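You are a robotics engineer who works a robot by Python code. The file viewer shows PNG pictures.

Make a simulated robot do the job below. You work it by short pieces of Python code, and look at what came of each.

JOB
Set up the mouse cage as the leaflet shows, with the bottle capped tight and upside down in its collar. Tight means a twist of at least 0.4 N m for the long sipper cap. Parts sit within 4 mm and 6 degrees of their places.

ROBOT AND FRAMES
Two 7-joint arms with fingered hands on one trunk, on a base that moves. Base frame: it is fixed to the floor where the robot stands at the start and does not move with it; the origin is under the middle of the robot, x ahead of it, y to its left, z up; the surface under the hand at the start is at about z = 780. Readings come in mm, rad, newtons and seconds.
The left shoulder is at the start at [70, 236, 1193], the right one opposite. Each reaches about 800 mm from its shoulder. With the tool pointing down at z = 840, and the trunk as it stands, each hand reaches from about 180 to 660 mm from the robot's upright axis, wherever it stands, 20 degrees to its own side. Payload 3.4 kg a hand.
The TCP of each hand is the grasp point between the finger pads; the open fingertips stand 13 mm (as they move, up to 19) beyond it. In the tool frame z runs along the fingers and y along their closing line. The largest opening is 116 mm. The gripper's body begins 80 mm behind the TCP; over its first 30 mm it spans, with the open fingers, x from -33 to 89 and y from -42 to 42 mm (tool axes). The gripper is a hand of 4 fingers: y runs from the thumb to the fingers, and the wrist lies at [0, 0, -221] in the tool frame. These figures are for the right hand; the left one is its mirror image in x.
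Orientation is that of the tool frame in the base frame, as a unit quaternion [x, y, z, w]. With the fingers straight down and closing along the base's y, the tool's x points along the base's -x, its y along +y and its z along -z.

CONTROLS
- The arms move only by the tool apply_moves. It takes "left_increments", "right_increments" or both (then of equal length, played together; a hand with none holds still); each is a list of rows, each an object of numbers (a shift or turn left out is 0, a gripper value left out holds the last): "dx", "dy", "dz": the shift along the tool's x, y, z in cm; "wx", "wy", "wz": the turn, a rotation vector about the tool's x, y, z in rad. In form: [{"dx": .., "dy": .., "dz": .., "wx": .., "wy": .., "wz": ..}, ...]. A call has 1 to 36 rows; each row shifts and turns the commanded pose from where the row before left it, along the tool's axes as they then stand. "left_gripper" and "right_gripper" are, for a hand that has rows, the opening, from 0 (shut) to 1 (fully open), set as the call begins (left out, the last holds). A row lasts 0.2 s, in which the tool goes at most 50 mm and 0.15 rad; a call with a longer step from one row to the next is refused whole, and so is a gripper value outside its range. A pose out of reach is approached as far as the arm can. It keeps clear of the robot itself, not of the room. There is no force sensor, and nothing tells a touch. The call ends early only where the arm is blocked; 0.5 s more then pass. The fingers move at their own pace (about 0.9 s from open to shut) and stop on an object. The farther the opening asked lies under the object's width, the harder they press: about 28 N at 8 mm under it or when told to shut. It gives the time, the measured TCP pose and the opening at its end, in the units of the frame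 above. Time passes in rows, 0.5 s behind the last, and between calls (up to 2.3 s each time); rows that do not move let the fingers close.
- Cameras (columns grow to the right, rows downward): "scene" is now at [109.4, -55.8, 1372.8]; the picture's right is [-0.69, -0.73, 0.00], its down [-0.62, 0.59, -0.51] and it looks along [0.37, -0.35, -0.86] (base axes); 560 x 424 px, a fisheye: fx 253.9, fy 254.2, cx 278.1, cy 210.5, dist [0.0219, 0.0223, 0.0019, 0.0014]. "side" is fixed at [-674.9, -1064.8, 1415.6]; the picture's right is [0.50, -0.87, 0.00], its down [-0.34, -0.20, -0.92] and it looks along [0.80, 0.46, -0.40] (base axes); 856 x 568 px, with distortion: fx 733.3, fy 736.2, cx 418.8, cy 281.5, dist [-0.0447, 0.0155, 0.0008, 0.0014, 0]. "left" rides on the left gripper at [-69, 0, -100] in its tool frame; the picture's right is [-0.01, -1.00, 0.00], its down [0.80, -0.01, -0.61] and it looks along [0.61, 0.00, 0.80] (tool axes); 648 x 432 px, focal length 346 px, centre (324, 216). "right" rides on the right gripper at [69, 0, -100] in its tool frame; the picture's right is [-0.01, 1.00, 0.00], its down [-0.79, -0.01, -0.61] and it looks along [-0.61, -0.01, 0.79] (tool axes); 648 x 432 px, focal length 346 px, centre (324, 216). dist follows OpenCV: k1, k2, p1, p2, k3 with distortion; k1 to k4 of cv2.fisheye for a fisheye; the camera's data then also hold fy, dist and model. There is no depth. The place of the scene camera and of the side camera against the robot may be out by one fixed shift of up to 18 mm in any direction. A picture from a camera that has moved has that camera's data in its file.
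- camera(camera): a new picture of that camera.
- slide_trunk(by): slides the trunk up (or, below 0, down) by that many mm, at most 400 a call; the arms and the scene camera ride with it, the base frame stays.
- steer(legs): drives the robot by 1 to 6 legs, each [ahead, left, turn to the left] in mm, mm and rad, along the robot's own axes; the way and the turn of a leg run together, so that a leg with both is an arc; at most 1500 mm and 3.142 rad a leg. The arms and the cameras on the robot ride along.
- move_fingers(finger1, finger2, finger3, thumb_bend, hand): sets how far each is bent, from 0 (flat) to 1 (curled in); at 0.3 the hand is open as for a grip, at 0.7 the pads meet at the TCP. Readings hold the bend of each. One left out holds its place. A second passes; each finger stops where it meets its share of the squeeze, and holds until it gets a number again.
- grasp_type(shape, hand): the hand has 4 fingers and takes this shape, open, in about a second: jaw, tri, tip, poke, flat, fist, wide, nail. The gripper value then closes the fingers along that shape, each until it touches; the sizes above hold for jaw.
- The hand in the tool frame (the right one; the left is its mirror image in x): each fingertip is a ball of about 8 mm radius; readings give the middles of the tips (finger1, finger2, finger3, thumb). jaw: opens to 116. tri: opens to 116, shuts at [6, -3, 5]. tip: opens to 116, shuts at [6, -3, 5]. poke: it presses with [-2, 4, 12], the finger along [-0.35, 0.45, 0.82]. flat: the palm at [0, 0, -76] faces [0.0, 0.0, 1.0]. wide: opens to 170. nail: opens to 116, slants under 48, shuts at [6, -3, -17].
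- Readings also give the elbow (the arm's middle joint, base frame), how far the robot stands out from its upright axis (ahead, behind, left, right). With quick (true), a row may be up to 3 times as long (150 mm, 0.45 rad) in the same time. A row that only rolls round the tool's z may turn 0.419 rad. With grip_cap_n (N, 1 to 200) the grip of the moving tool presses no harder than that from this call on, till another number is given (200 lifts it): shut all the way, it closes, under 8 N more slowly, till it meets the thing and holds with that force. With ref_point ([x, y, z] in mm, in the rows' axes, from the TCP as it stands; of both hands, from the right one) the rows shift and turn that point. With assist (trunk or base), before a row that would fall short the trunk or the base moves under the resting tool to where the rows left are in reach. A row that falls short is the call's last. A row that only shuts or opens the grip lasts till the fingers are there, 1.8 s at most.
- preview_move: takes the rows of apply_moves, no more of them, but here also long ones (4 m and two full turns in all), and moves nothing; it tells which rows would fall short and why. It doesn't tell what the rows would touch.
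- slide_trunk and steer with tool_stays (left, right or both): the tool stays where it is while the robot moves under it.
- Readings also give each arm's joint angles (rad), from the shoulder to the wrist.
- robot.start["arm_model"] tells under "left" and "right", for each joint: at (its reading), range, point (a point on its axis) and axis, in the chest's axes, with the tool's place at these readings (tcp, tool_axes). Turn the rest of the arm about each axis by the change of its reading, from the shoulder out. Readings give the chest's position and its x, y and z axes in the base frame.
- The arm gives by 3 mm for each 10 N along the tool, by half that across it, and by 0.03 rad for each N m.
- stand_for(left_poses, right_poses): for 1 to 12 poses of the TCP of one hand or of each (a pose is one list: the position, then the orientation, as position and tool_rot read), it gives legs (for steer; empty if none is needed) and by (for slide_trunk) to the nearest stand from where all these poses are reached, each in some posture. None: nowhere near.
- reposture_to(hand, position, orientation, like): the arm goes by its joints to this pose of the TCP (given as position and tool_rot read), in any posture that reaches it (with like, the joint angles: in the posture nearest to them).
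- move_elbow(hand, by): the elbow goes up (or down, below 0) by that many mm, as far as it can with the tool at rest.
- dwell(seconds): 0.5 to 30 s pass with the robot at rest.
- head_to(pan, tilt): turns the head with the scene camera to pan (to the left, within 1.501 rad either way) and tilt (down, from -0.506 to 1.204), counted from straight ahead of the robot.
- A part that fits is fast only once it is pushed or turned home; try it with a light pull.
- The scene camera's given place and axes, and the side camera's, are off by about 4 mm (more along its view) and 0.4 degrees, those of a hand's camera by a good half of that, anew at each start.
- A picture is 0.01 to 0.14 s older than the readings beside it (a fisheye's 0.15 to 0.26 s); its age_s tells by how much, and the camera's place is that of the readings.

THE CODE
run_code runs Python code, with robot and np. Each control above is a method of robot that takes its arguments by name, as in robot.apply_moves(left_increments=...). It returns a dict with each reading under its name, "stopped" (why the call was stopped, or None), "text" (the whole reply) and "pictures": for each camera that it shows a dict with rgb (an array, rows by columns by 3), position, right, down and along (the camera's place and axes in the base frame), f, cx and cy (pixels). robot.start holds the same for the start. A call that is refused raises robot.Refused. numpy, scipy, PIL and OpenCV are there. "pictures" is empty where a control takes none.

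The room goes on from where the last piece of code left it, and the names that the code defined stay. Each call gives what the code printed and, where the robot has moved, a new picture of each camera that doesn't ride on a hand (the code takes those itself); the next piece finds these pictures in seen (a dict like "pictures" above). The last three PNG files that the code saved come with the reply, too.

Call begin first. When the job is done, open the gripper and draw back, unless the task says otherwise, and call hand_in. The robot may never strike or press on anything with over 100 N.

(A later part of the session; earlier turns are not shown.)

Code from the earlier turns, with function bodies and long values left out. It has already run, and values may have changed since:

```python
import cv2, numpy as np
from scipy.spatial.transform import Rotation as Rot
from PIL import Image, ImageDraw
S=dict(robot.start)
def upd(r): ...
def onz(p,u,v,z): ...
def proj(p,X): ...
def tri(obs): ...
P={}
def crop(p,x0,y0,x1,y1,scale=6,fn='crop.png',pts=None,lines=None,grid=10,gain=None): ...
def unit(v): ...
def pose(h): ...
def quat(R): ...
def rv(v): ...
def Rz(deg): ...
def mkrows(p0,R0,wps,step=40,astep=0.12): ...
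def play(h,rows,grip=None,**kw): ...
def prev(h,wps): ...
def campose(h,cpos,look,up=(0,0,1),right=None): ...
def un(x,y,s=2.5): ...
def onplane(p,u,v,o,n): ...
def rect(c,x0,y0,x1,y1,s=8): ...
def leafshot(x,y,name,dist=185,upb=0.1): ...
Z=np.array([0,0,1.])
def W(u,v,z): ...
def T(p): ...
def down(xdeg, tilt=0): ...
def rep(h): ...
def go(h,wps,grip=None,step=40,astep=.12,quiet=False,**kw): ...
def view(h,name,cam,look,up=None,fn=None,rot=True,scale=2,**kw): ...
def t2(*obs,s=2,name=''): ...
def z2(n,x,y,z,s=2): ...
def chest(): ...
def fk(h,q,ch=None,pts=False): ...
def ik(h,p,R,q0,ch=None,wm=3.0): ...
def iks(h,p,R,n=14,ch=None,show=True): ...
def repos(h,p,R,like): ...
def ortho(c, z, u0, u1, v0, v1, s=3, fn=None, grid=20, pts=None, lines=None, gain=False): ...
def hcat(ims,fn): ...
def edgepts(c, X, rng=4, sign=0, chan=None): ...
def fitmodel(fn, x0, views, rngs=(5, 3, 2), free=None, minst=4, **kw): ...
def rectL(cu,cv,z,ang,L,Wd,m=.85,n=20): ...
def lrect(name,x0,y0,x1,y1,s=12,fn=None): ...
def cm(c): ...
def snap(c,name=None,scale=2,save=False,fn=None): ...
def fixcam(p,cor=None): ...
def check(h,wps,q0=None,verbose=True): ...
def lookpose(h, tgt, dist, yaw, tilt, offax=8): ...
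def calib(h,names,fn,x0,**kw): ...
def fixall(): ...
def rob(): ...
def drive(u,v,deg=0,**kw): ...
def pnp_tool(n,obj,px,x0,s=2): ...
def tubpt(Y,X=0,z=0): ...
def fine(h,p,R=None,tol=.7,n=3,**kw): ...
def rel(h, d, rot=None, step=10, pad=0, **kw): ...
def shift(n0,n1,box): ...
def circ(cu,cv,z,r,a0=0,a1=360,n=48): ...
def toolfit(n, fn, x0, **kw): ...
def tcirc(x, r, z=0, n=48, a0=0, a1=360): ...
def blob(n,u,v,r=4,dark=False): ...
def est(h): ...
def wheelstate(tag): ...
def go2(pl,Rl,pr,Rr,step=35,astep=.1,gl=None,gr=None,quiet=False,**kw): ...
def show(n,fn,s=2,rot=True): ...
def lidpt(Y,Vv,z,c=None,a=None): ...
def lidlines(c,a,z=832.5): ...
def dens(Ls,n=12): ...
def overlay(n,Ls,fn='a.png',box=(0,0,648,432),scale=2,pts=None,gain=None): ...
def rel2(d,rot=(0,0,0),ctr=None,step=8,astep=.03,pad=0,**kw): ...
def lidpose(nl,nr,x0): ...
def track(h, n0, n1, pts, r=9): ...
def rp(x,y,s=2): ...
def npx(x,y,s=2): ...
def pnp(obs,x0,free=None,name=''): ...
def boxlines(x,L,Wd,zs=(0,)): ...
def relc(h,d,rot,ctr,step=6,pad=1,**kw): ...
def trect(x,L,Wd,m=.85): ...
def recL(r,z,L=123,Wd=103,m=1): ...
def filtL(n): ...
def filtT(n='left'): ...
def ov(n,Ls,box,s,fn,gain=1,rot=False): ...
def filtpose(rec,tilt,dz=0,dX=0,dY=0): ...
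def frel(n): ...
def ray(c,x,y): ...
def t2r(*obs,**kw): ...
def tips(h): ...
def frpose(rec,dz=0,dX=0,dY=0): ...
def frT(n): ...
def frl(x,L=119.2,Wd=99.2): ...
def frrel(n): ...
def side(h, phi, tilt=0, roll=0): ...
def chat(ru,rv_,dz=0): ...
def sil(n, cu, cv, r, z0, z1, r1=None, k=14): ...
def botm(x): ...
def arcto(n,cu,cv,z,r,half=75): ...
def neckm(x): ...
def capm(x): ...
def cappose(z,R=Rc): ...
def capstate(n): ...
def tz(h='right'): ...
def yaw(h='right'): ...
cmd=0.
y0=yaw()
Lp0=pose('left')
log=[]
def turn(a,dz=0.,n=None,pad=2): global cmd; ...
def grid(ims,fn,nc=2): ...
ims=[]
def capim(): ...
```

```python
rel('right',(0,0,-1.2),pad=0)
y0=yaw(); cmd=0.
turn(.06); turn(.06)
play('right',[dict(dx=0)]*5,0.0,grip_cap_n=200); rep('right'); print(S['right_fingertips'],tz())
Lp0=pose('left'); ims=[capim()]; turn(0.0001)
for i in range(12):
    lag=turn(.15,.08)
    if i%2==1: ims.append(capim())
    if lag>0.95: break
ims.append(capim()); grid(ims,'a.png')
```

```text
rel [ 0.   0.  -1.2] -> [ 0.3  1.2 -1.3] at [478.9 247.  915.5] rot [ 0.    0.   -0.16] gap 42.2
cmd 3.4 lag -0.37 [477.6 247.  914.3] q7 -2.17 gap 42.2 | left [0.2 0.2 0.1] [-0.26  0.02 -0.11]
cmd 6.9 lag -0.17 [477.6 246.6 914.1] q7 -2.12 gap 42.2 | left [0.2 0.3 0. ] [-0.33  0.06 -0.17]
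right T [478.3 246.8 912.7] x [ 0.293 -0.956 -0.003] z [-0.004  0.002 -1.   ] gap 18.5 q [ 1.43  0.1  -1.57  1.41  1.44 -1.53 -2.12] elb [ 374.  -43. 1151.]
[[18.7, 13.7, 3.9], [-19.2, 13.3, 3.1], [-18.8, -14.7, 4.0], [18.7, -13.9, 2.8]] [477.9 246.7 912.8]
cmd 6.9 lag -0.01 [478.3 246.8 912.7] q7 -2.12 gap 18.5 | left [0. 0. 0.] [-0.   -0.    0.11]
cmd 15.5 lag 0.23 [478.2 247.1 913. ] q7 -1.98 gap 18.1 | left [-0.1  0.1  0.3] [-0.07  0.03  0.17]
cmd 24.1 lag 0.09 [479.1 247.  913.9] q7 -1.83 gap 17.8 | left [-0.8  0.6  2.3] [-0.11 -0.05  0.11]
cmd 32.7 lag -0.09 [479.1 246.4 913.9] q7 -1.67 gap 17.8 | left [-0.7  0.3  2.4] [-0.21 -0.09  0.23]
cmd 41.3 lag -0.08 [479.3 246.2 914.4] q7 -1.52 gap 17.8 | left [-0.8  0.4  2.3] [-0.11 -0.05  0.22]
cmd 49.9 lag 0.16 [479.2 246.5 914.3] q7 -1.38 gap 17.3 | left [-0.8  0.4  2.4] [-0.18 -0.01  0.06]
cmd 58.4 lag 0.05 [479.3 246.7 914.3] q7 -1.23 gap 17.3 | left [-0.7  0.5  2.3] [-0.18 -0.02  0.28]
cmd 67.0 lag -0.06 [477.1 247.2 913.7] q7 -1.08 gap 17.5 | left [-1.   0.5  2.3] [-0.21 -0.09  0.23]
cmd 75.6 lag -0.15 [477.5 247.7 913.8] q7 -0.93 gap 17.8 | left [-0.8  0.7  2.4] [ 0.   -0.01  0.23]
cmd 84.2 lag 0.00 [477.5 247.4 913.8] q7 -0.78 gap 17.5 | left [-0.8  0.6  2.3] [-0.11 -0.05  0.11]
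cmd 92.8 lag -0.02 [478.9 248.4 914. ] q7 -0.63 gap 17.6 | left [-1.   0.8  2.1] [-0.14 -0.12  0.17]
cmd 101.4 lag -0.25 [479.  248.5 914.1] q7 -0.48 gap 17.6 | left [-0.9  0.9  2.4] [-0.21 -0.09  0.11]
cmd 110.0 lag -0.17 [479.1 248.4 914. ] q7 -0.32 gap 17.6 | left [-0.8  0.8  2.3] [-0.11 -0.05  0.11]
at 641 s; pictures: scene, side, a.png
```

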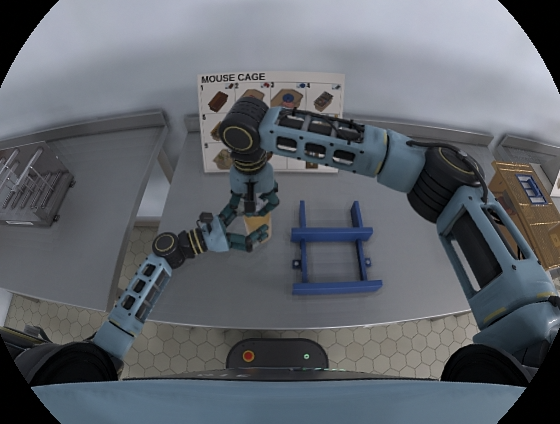

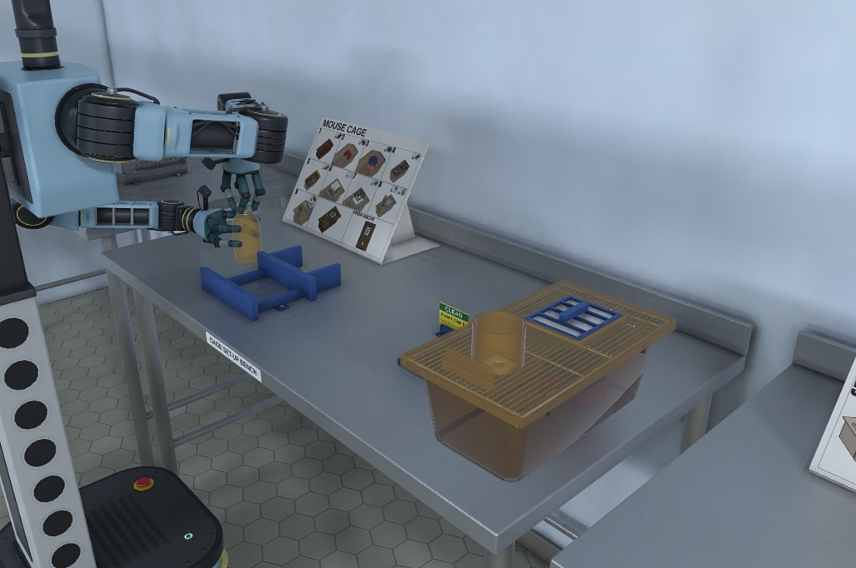

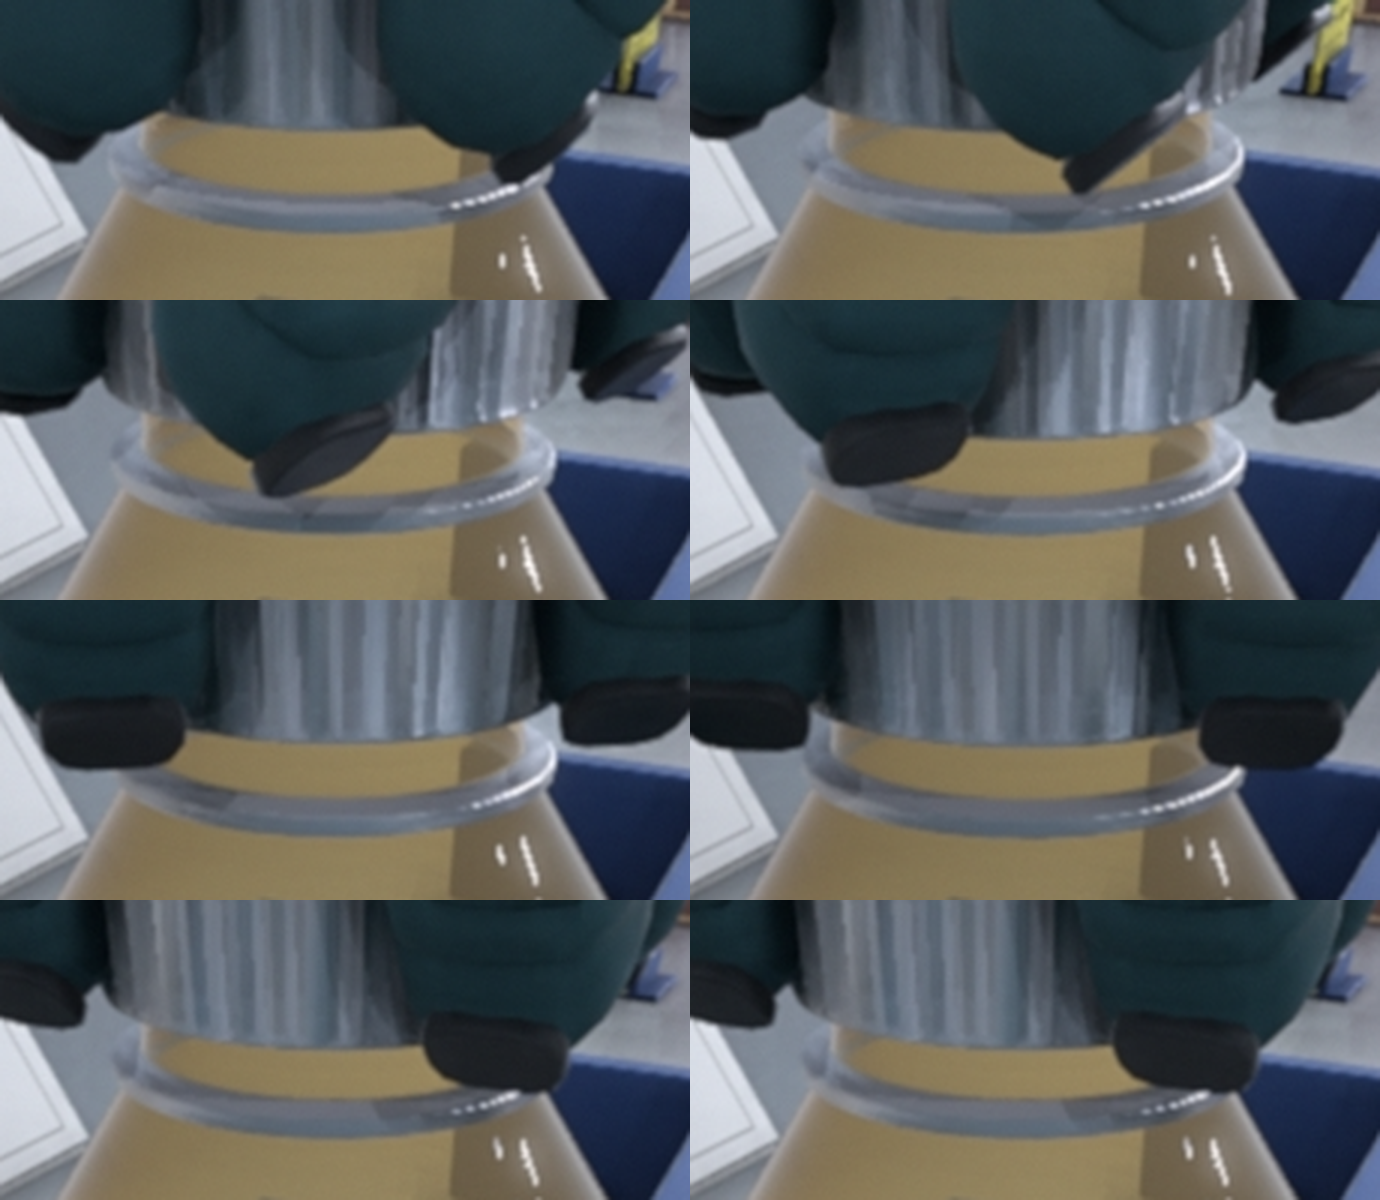

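```python
ims=[]
for i in range(20):
    a=.15
    if S['right_joint angles'][6]+a>2.8: break
    lag=turn(a,.08)
    if i%3==2: ims.append(capim())
    if lag>0.6: break
ims.append(capim()); grid(ims,'a.png')
```

```text
cmd 118.6 lag -0.05 [479.3 248.5 913.9] q7 -0.18 gap 18.1 | left [-0.8  0.8  2.4] [-0.25 -0.16  0.05]
cmd 127.2 lag -0.19 [478.4 248.  912.8] q7 -0.03 gap 17.9 | left [-0.8  0.4  2.6] [-0.14 -0.12  0.17]
cmd 135.8 lag -0.29 [478.5 248.4 912.8] q7 0.11 gap 17.9 | left [-0.8  0.8  2.6] [-0.14 -0.12  0.17]
cmd 144.4 lag -0.13 [478.6 248.2 912.7] q7 0.26 gap 17.6 | left [-0.7  0.6  2.5] [-0.14 -0.12  0.17]
cmd 153.0 lag 0.01 [478.7 248.1 912.7] q7 0.41 gap 17.6 | left [-0.7  0.5  2.5] [-0.25 -0.16  0.05]
cmd 161.6 lag 0.07 [478.7 247.9 912.6] q7 0.56 gap 17.6 | left [-0.7  0.6  2.5] [-0.03 -0.08  0.05]
cmd 170.2 lag -0.14 [479.9 247.4 913.2] q7 0.70 gap 17.6 | left [-0.7  0.5  2.6] [-0.14 -0.12  0.17]
cmd 178.8 lag -0.09 [480.1 247.7 913.7] q7 0.85 gap 17.6 | left [-0.3  1.4  2.5] [-0.14 -0.12  0.17]
cmd 187.4 lag -0.17 [479.9 247.5 913.4] q7 1.00 gap 17.8 | left [-0.4  1.3  2.2] [-0.21 -0.09  0.11]
cmd 196.0 lag 0.07 [479.9 247.5 913.6] q7 1.15 gap 17.6 | left [-0.3  1.4  2.5] [-0.21 -0.09  0.23]
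cmd 204.6 lag -0.00 [479.6 247.4 913.4] q7 1.30 gap 17.9 | left [-0.6  1.3  2.3] [-0.14 -0.12 -0.06]
cmd 213.1 lag 0.48 [478.9 247.3 915.6] q7 1.44 gap 17.9 | left [-0.6  0.9  2.6] [-0.01  0.01 -0.58]
cmd 221.7 lag 1.02 [478.9 247.5 915.7] q7 1.57 gap 17.9 | left [-0.8  1.   2.7] [-0.12 -0.03 -0.69]
at 660 s; pictures: scene, side, a.png
```

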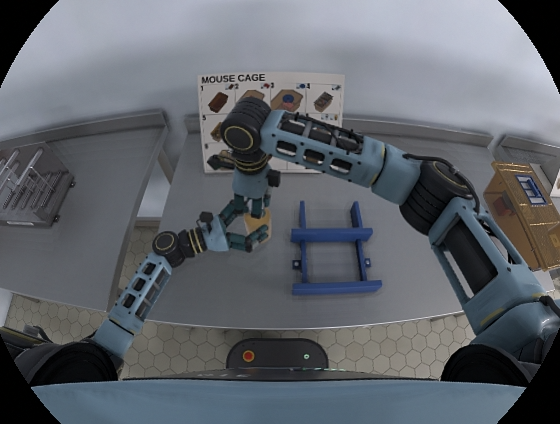

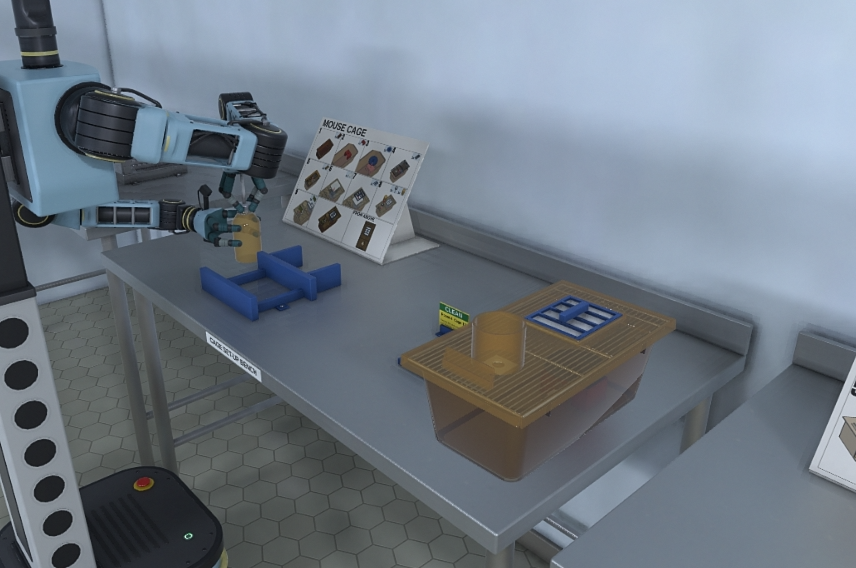

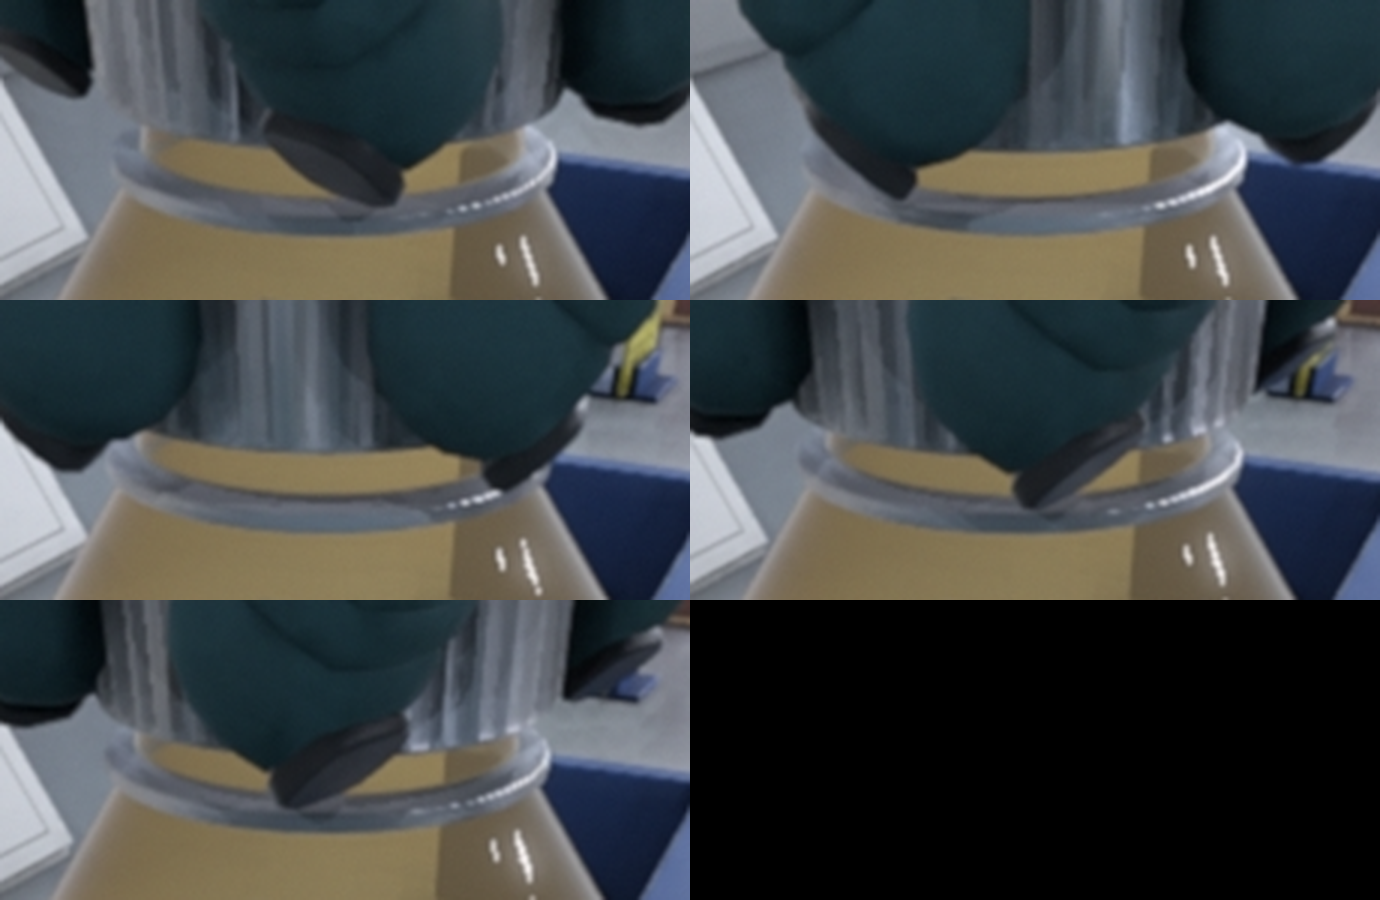

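```python
ims=[capim()]; snap('right','k6'); print(S['right_fingertips'],S['left_fingertips'])
for i in range(3):
    lag=turn(.06,0.); ims.append(capim())
    if lag>1.45: break
snap('right','k7'); print(S['right_fingertips'],S['left_fingertips'])
grid(ims,'a.png')
hcat_=lambda ims,fn: grid(ims,fn,len(ims))
hcat_([Image.fromarray(P[n]['rgb'][110:260,250:410]).resize((640,600),Image.LANCZOS) for n in('k6','k7')],'b.png')
```

```text
[[19.1, 11.4, 2.4], [-18.4, 13.3, 3.1], [-18.6, -13.1, 2.9], [17.7, -13.6, 3.6]] [[-18.9, 35.7, 4.2], [19.3, 36.4, 4.0], [18.9, -35.3, 4.0], [-17.9, -35.4, 3.6]]
cmd 225.2 lag 0.77 [479.1 247.1 915.7] q7 1.63 gap 18.0 | left [-0.7  0.7  2.7] [-0.12 -0.02 -1.15]
cmd 228.6 lag 0.93 [478.9 247.  915.7] q7 1.69 gap 18.0 | left [-0.7 -0.2  2.5] [-0.15 -0.09 -0.98]
cmd 232.1 lag 1.13 [478.8 247.1 915.7] q7 1.75 gap 18.0 | left [-0.6  0.   2.6] [-0.08 -0.12 -1.04]
[[19.1, 11.4, 2.4], [-18.4, 13.3, 3.1], [-18.3, -12.9, 3.0], [17.7, -13.6, 3.6]] [[-18.9, 35.7, 4.2], [19.3, 36.4, 4.0], [18.9, -35.3, 4.0], [-17.9, -35.4, 3.6]]
at 664 s; pictures: scene, side, a.png, b.png
```

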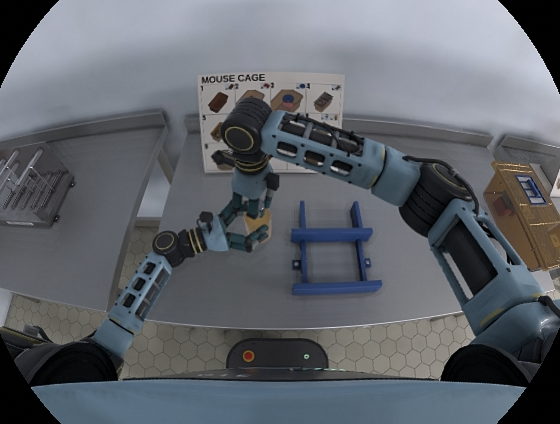

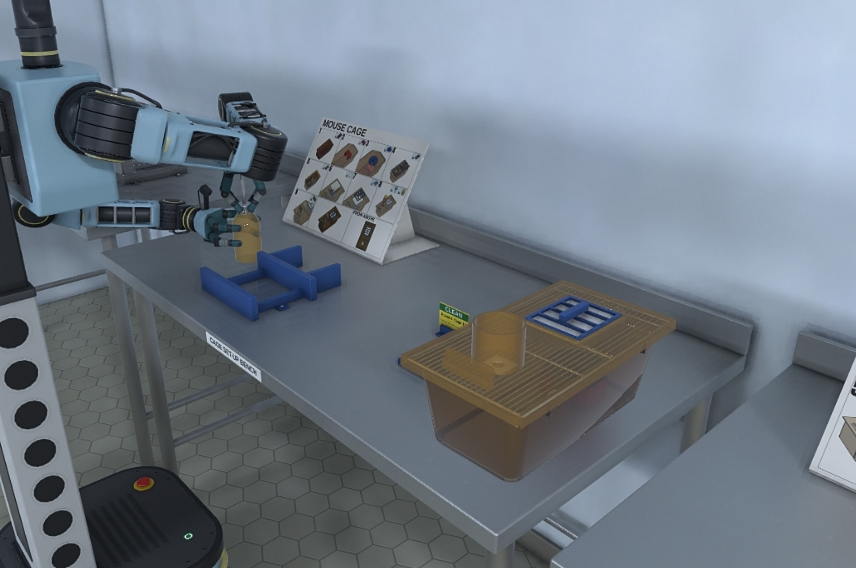

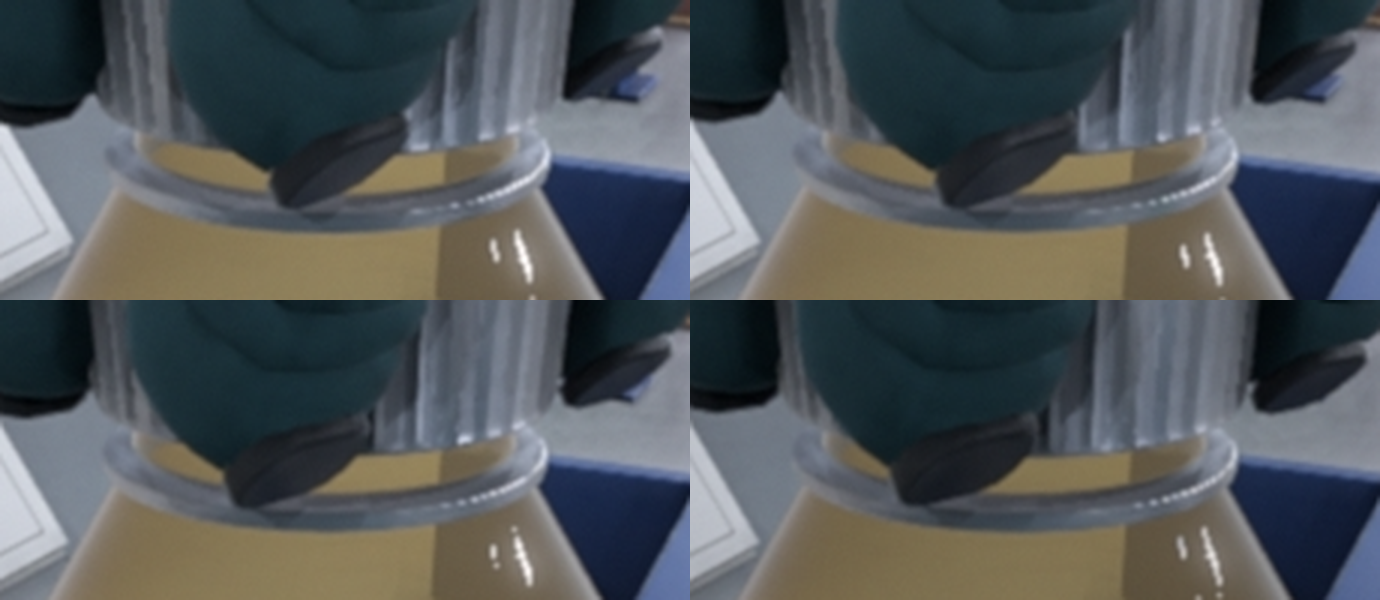

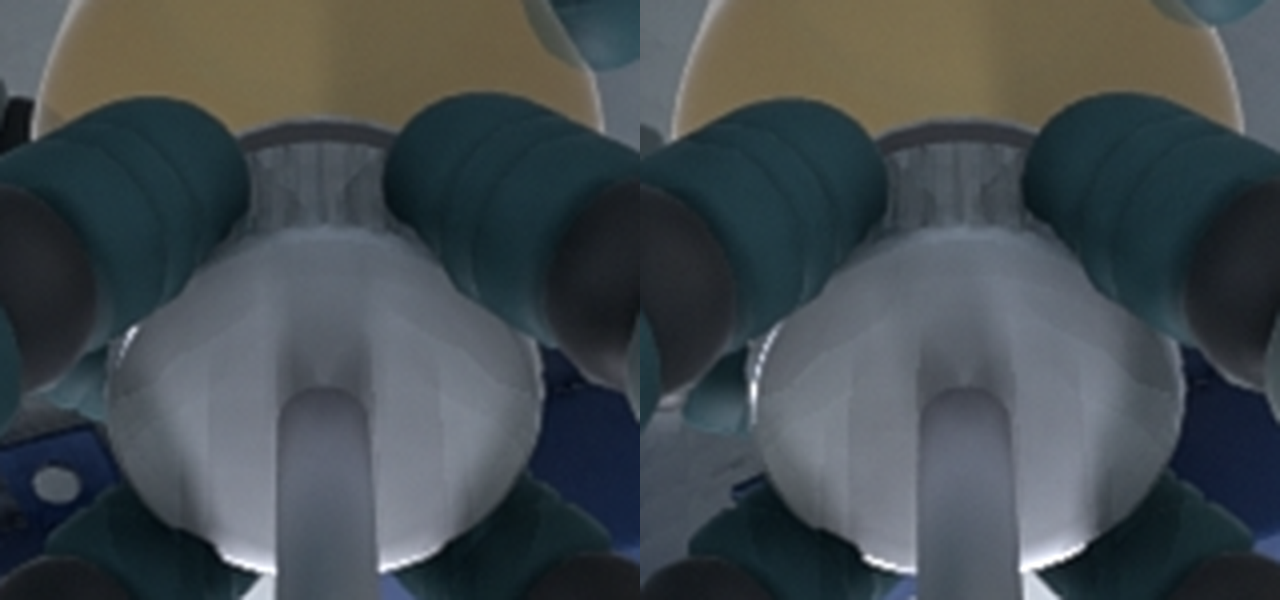

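```python
ims=[]
for i in range(4):
    lag=turn(.07,0.); ims.append(capim())
    if lag>1.45: break
snap('right','k8'); grid(ims,'a.png')
hcat_([Image.fromarray(P[n]['rgb'][130:180,300:360]).resize((600,500),Image.BICUBIC).point(lambda v:min(255,v*2)) for n in('k6','k8')],'b.png')
```

```text
cmd 236.1 lag 1.33 [479.2 246.9 915.8] q7 1.81 gap 18.0 | left [-0.7 -0.3  2.6] [-0.08 -0.11 -1.5 ]
cmd 240.1 lag 1.68 [478.6 247.2 915.6] q7 1.88 gap 18.1 | left [-1.6  0.   2.8] [-0.09 -0.1  -1.95]
at 666 s; pictures: scene, side, a.png, b.png
```

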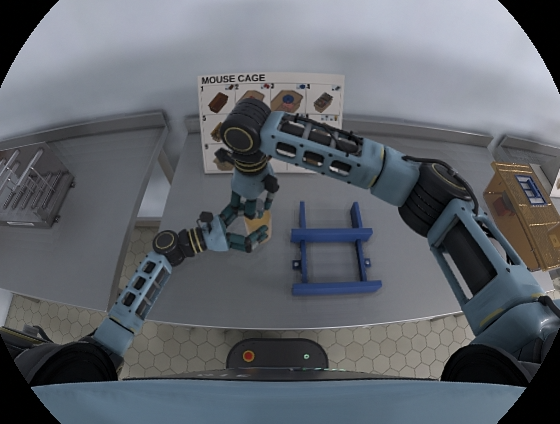

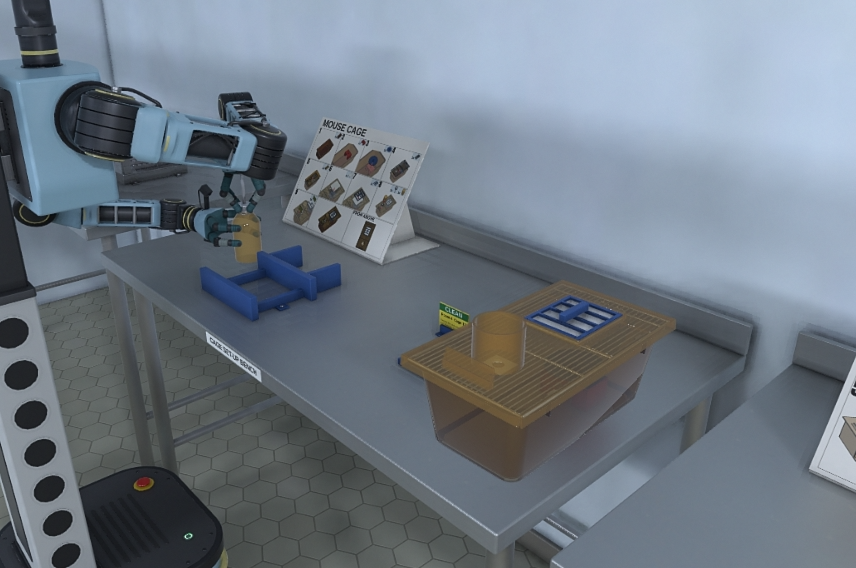

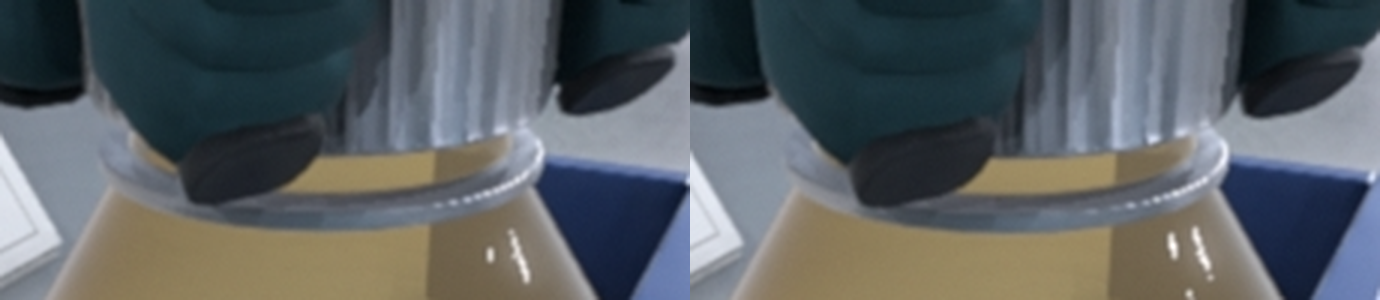

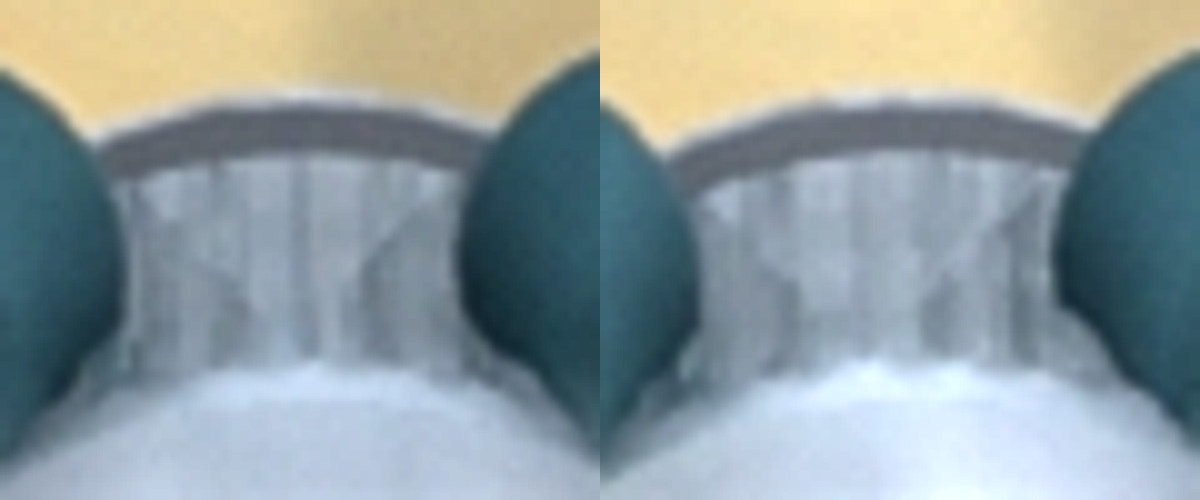

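```python
turn(-.025); 
play('right',[dict(dx=0)]*4,0.45); rep('right'); print(yaw()-(y0-cmd))
rel('right',(0,0,40),step=10); rel('right',(0,0,80),step=20)
play('right',[dict(wz=-.27)]*8+[dict(dx=0)]); rep('right'); rep('left')
snap('left','b11'); show('b11','a.png',rot=False); snap('right','k9'); show('k9','b.png')
```

```text
cmd 238.6 lag 1.33 [478.7 247.  915.8] q7 1.86 gap 18.3 | left [-1.5 -0.2  3. ] [-0.09 -0.11 -1.73]
right T [478.9 247.6 916. ] x [ 0.578  0.816 -0.005] z [-0.006 -0.002 -1.   ] gap 52.6 q [ 1.25  0.08 -1.36  1.4   1.22 -1.69  1.89] elb [ 363.  -35. 1110.]
359.4141853138834
rel [ 0  0 40] -> [-1.4 -1.8 38.9] at [477.5 245.8 954.9] rot [ 0.07 -0.09  0.11] gap 52.6
rel [ 0  0 80] -> [ 0.4  0.  79.5] at [ 477.9  245.8 1034.4] rot [0. 0. 0.] gap 52.6
right T [ 480.1  245.6 1033.5] x [-1.     0.018  0.004] z [-0.004  0.001 -1.   ] gap 52.6 q [ 1.56  0.08 -1.35  1.4   1.53 -1.78 -0.23] elb [ 376.  -37. 1197.]
left T [478.9 247.  849.3] x [-0.022  0.045 -0.999] z [ 0.424 -0.904 -0.05 ] gap 54.5 q [-0.11  0.41 -0.31  1.65  2.   -0.82 -0.16] elb [ 97. 528. 936.]
at 675 s; pictures: scene, side, a.png, b.png
```

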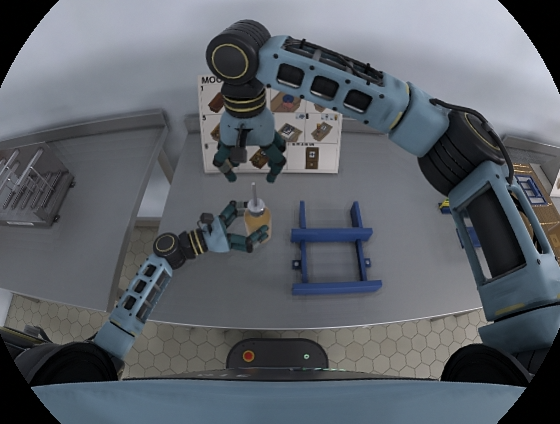

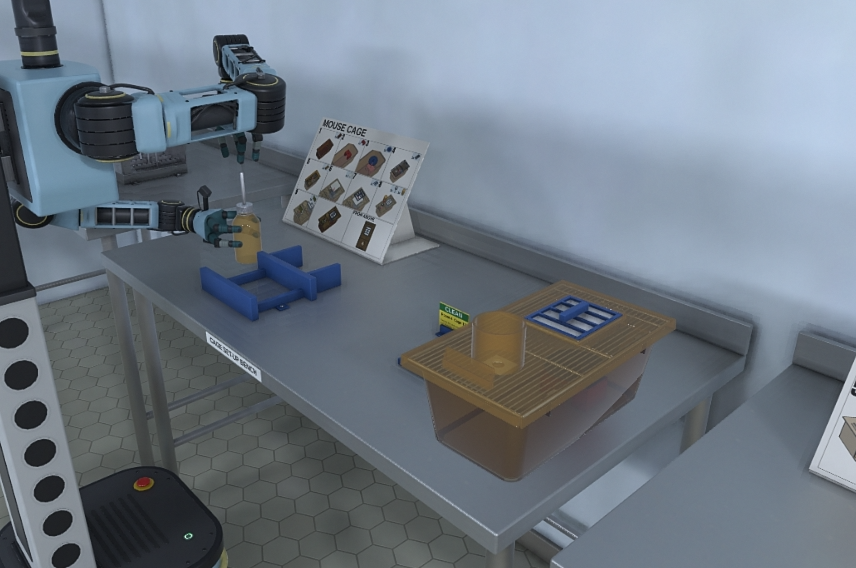

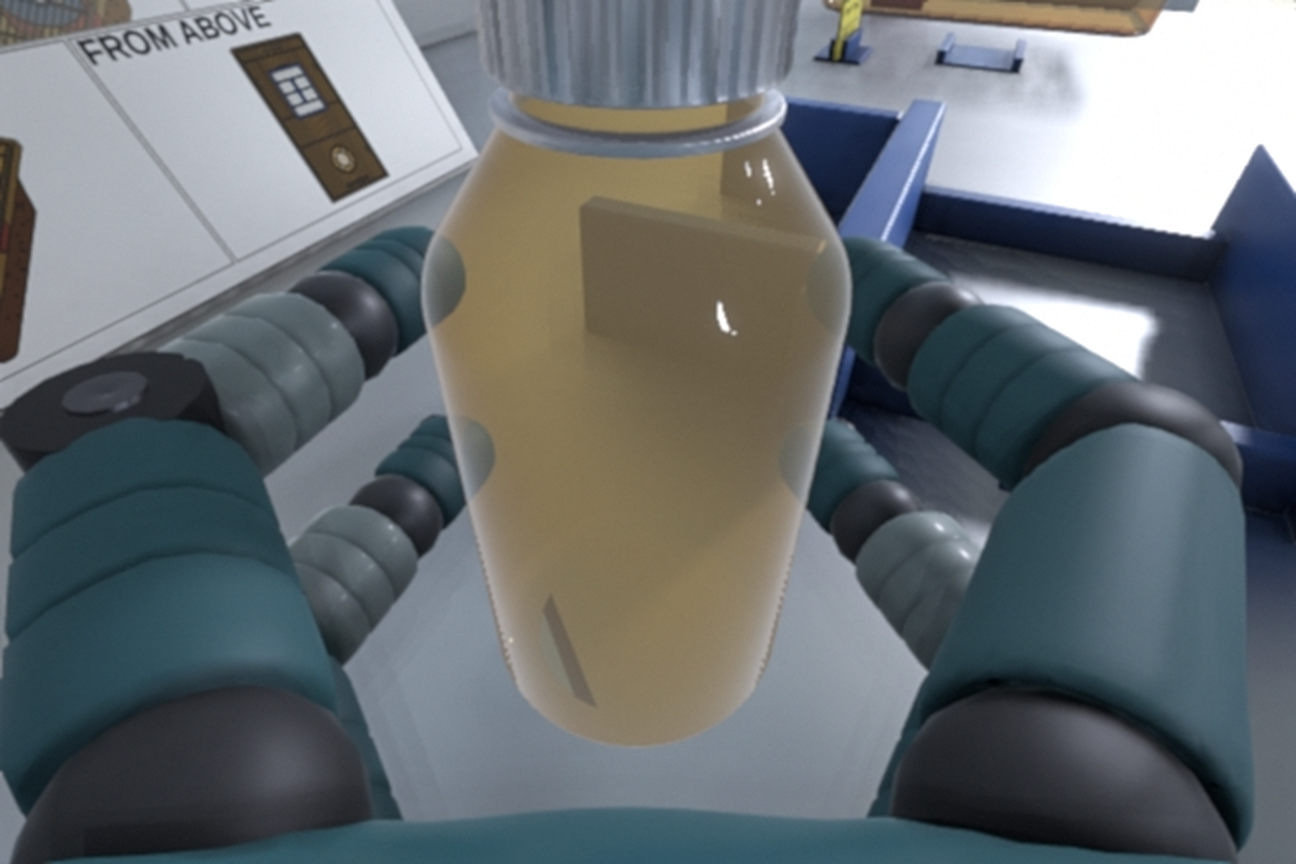

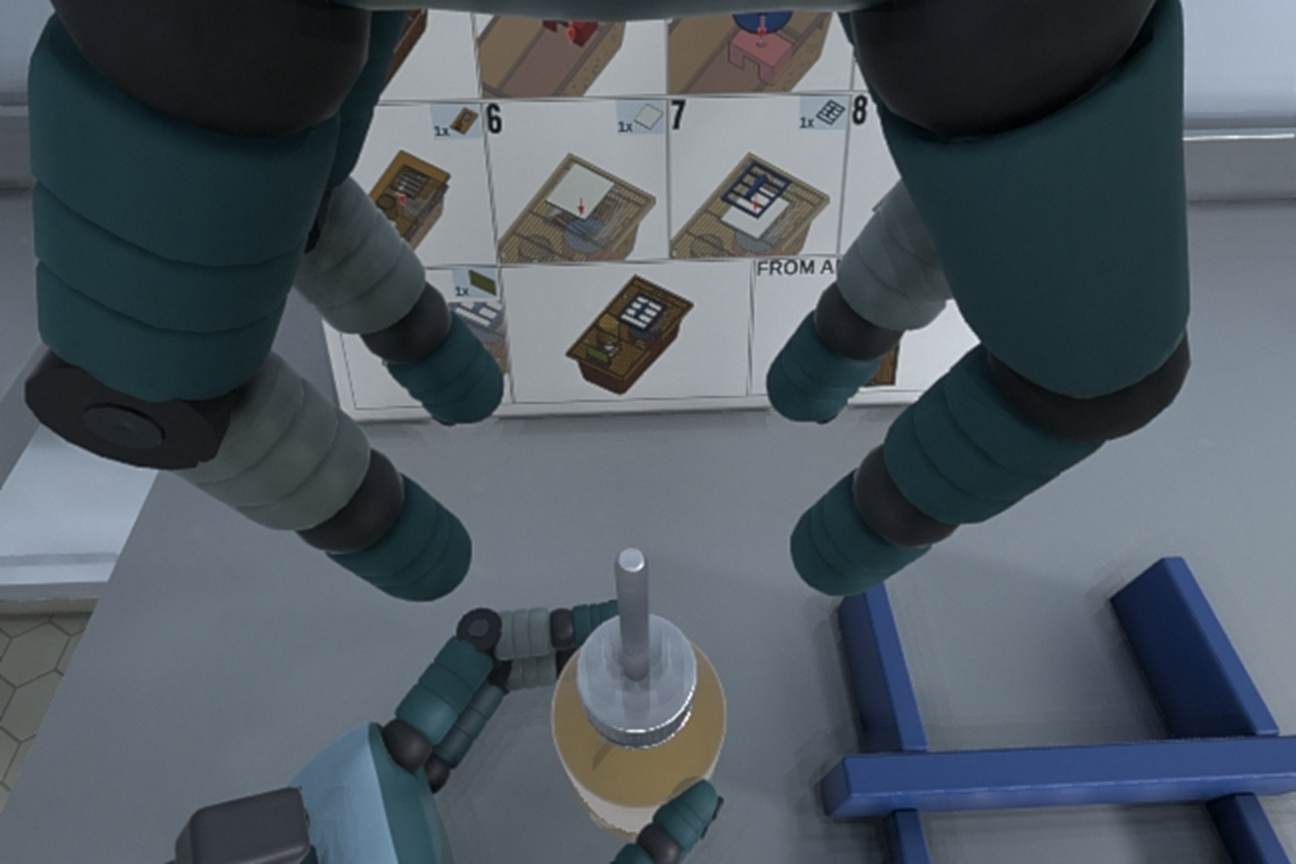

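```python
go('right',[(W(450,60,1060),down(180)),(W(420,-40,1060),down(180))],grip=0.8)
t,R=P['b11']['tool']; bax=R.T@Z; bbase=R.T@(W(478.4,246.5,780)-t); print('bottle axis in left tool',bax,bbase)
rel('left',(0,0,20),step=6)
go('left',[(W(470,250,1000),side('left',-62,3))],step=25)
snap('left','b12'); show('b12','a.png',rot=False)
p,R=pose('left'); print(S["left joints allow a turn about the tool's z of"])
for s in(1,-1):
    wp=[(p,side('left',-62,3*np.cos(np.radians(a)),s*a)) for a in(60,120,180)]
    print(s,check('left',wp)); rows=mkrows(p,R,wp,50,.14); print(robot.preview_move(left_increments=rows)['text'][:500])
```

```text
err [-2.5  1.1  0.6] [ 0.11  0.02 -0.31] right T [ 417.5  -38.9 1060.6] x [-1.     0.005  0.   ] z [-0.     0.002 -1.   ] gap 91.3 q [ 1.52  1.13 -1.21  2.15  1.73 -1.84 -0.52] elb [ 244. -280. 1197.]
bottle axis in left tool [-0.999 -0.002 -0.052] [69.631 -0.678  3.936]
rel [ 0  0 20] -> [-0.3  1.  19.3] at [477.6 247.1 869.5] rot [ 0.07 -0.03 -0.17] gap 54.5
err [1.5 1.5 2. ] [-0.01  0.15  0.27] left T [ 471.5  251.5 1002. ] x [-0.027  0.046 -0.999] z [ 0.473 -0.88  -0.053] gap 54.7 q [-0.08  0.72 -0.32  2.17  1.77 -0.53  0.49] elb [103. 602. 978.]
[3.491, -3.316]
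  chk [ 472.  251. 1002.] [-0.15  0.47 -0.17  2.15  1.64 -0.75 -0.57] m 0.36 e 0.0
  chk [ 472.  251. 1002.] [-0.18  0.4  -0.14  2.12  1.69 -0.79 -1.71] m 0.39 e 0.0
  chk [ 472.  251. 1002.] [-0.19  0.28 -0.09  2.11  1.66 -0.88 -2.79] m 0.21 e 0.0
1 (np.float64(0.20722059412738636), np.float64(0.048503099758253766))
every row is in reach
left fingertips at the last pose, as now bent (base frame): [[491.0, 78.0, 983.0], [490.0, 80.0, 1021.0], [560.0, 92.0, 1021.0], [561.0, 90.0, 984.0]]
  chk [ 472.  251. 1002.] [-0.15  0.48 -0.17  2.15  1.65 -0.74  1.52] m 0.36 e 0.0
  chk [ 472.  251. 1002.] [-0.07  0.74 -0.36  2.12  2.03 -0.48  2.32] m 0.39 e 0.0
  chk [ 472.  251. 1002.] [ 0.09  0.94 -0.6   2.11  2.63 -0.32  2.88] m 0.12 e 0.0
-1 (np.float64(0.12012234930584942), np.float64(0.0473043218012816))
every row is in reach
left fingertips at the last pose, as now bent (base frame): [[491.0, 78.0, 983.0], [490.0, 80.0, 1021.0], [560.0, 92.0, 1021.0], [561.0, 90.0, 984.0]]
at 680 s; pictures: scene, side, a.png
```

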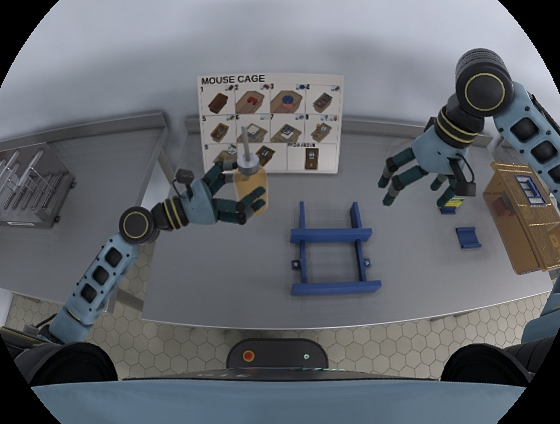

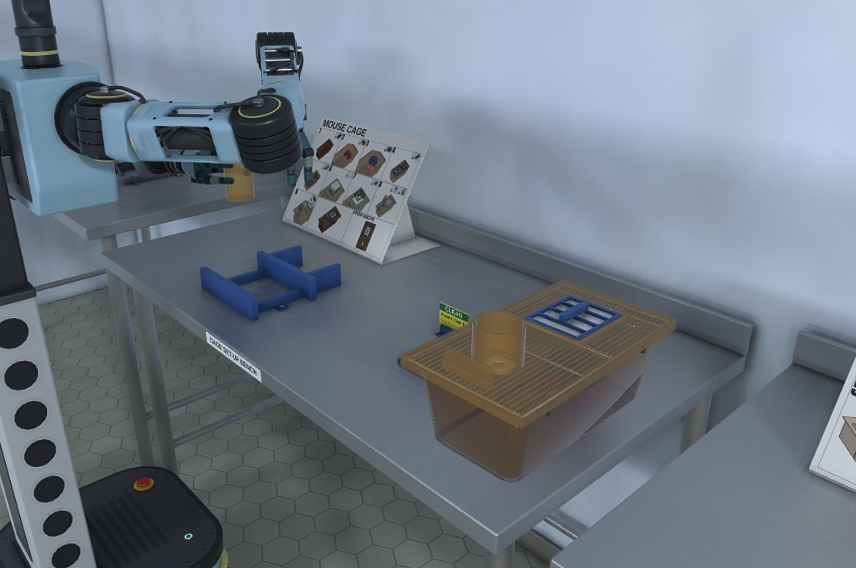

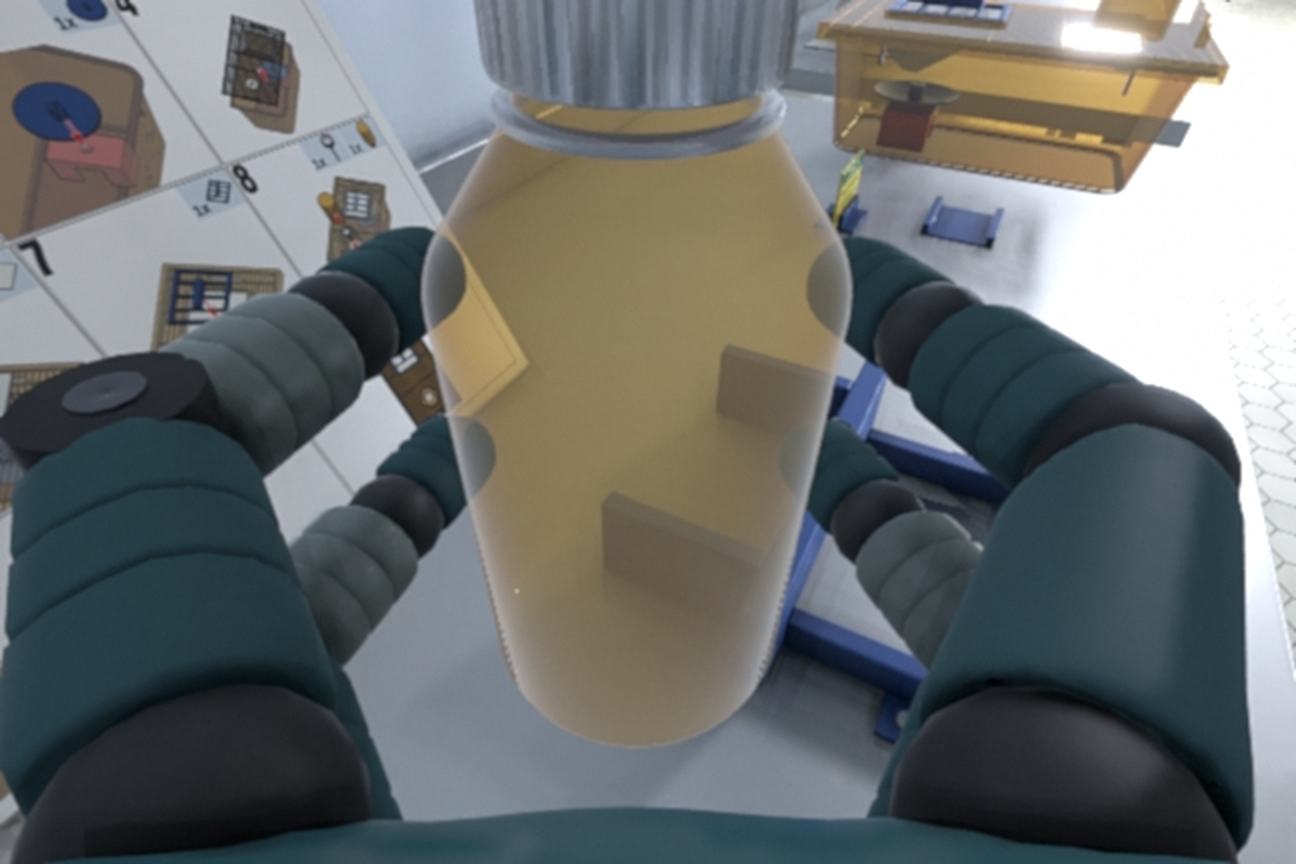

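```python
wp=[(p,side('left',-62,3*np.cos(np.radians(a)),a)) for a in(60,120,180)]
go('left',wp,astep=.11)
Rf=side('left',-62,-3,180)
go('left',[(W(465,240,960),Rf)],step=15)
snap('left','b13'); show('b13','a.png',rot=True)
t,R=P['b13']['tool']; print('axis',T(R@bax),'base',T(t+R@bbase))
```

```text
err [-0.3 -1.  -1.2] [-0.36 -0.01 -0.03] left T [ 471.2  250.5 1000.8] x [-0.025  0.053  0.998] z [ 0.468 -0.882  0.058] gap 55.3 q [-0.2   0.34 -0.12  2.11  1.71 -0.82 -2.81] elb [ 74. 515. 933.]
err [-0.7 -0.7  1.1] [ 0.14  0.14 -0.09] left T [464.3 239.3 961.1] x [-0.022  0.044  0.999] z [ 0.468 -0.883  0.049] gap 55.3 q [-0.24  0.29 -0.14  2.02  1.74 -0.84 -2.97] elb [ 60. 506. 929.]
axis [-0.001  0.002 -1.   ] base [ 465.316  239.347 1031.063]
at 688 s; pictures: scene, side, a.png
```

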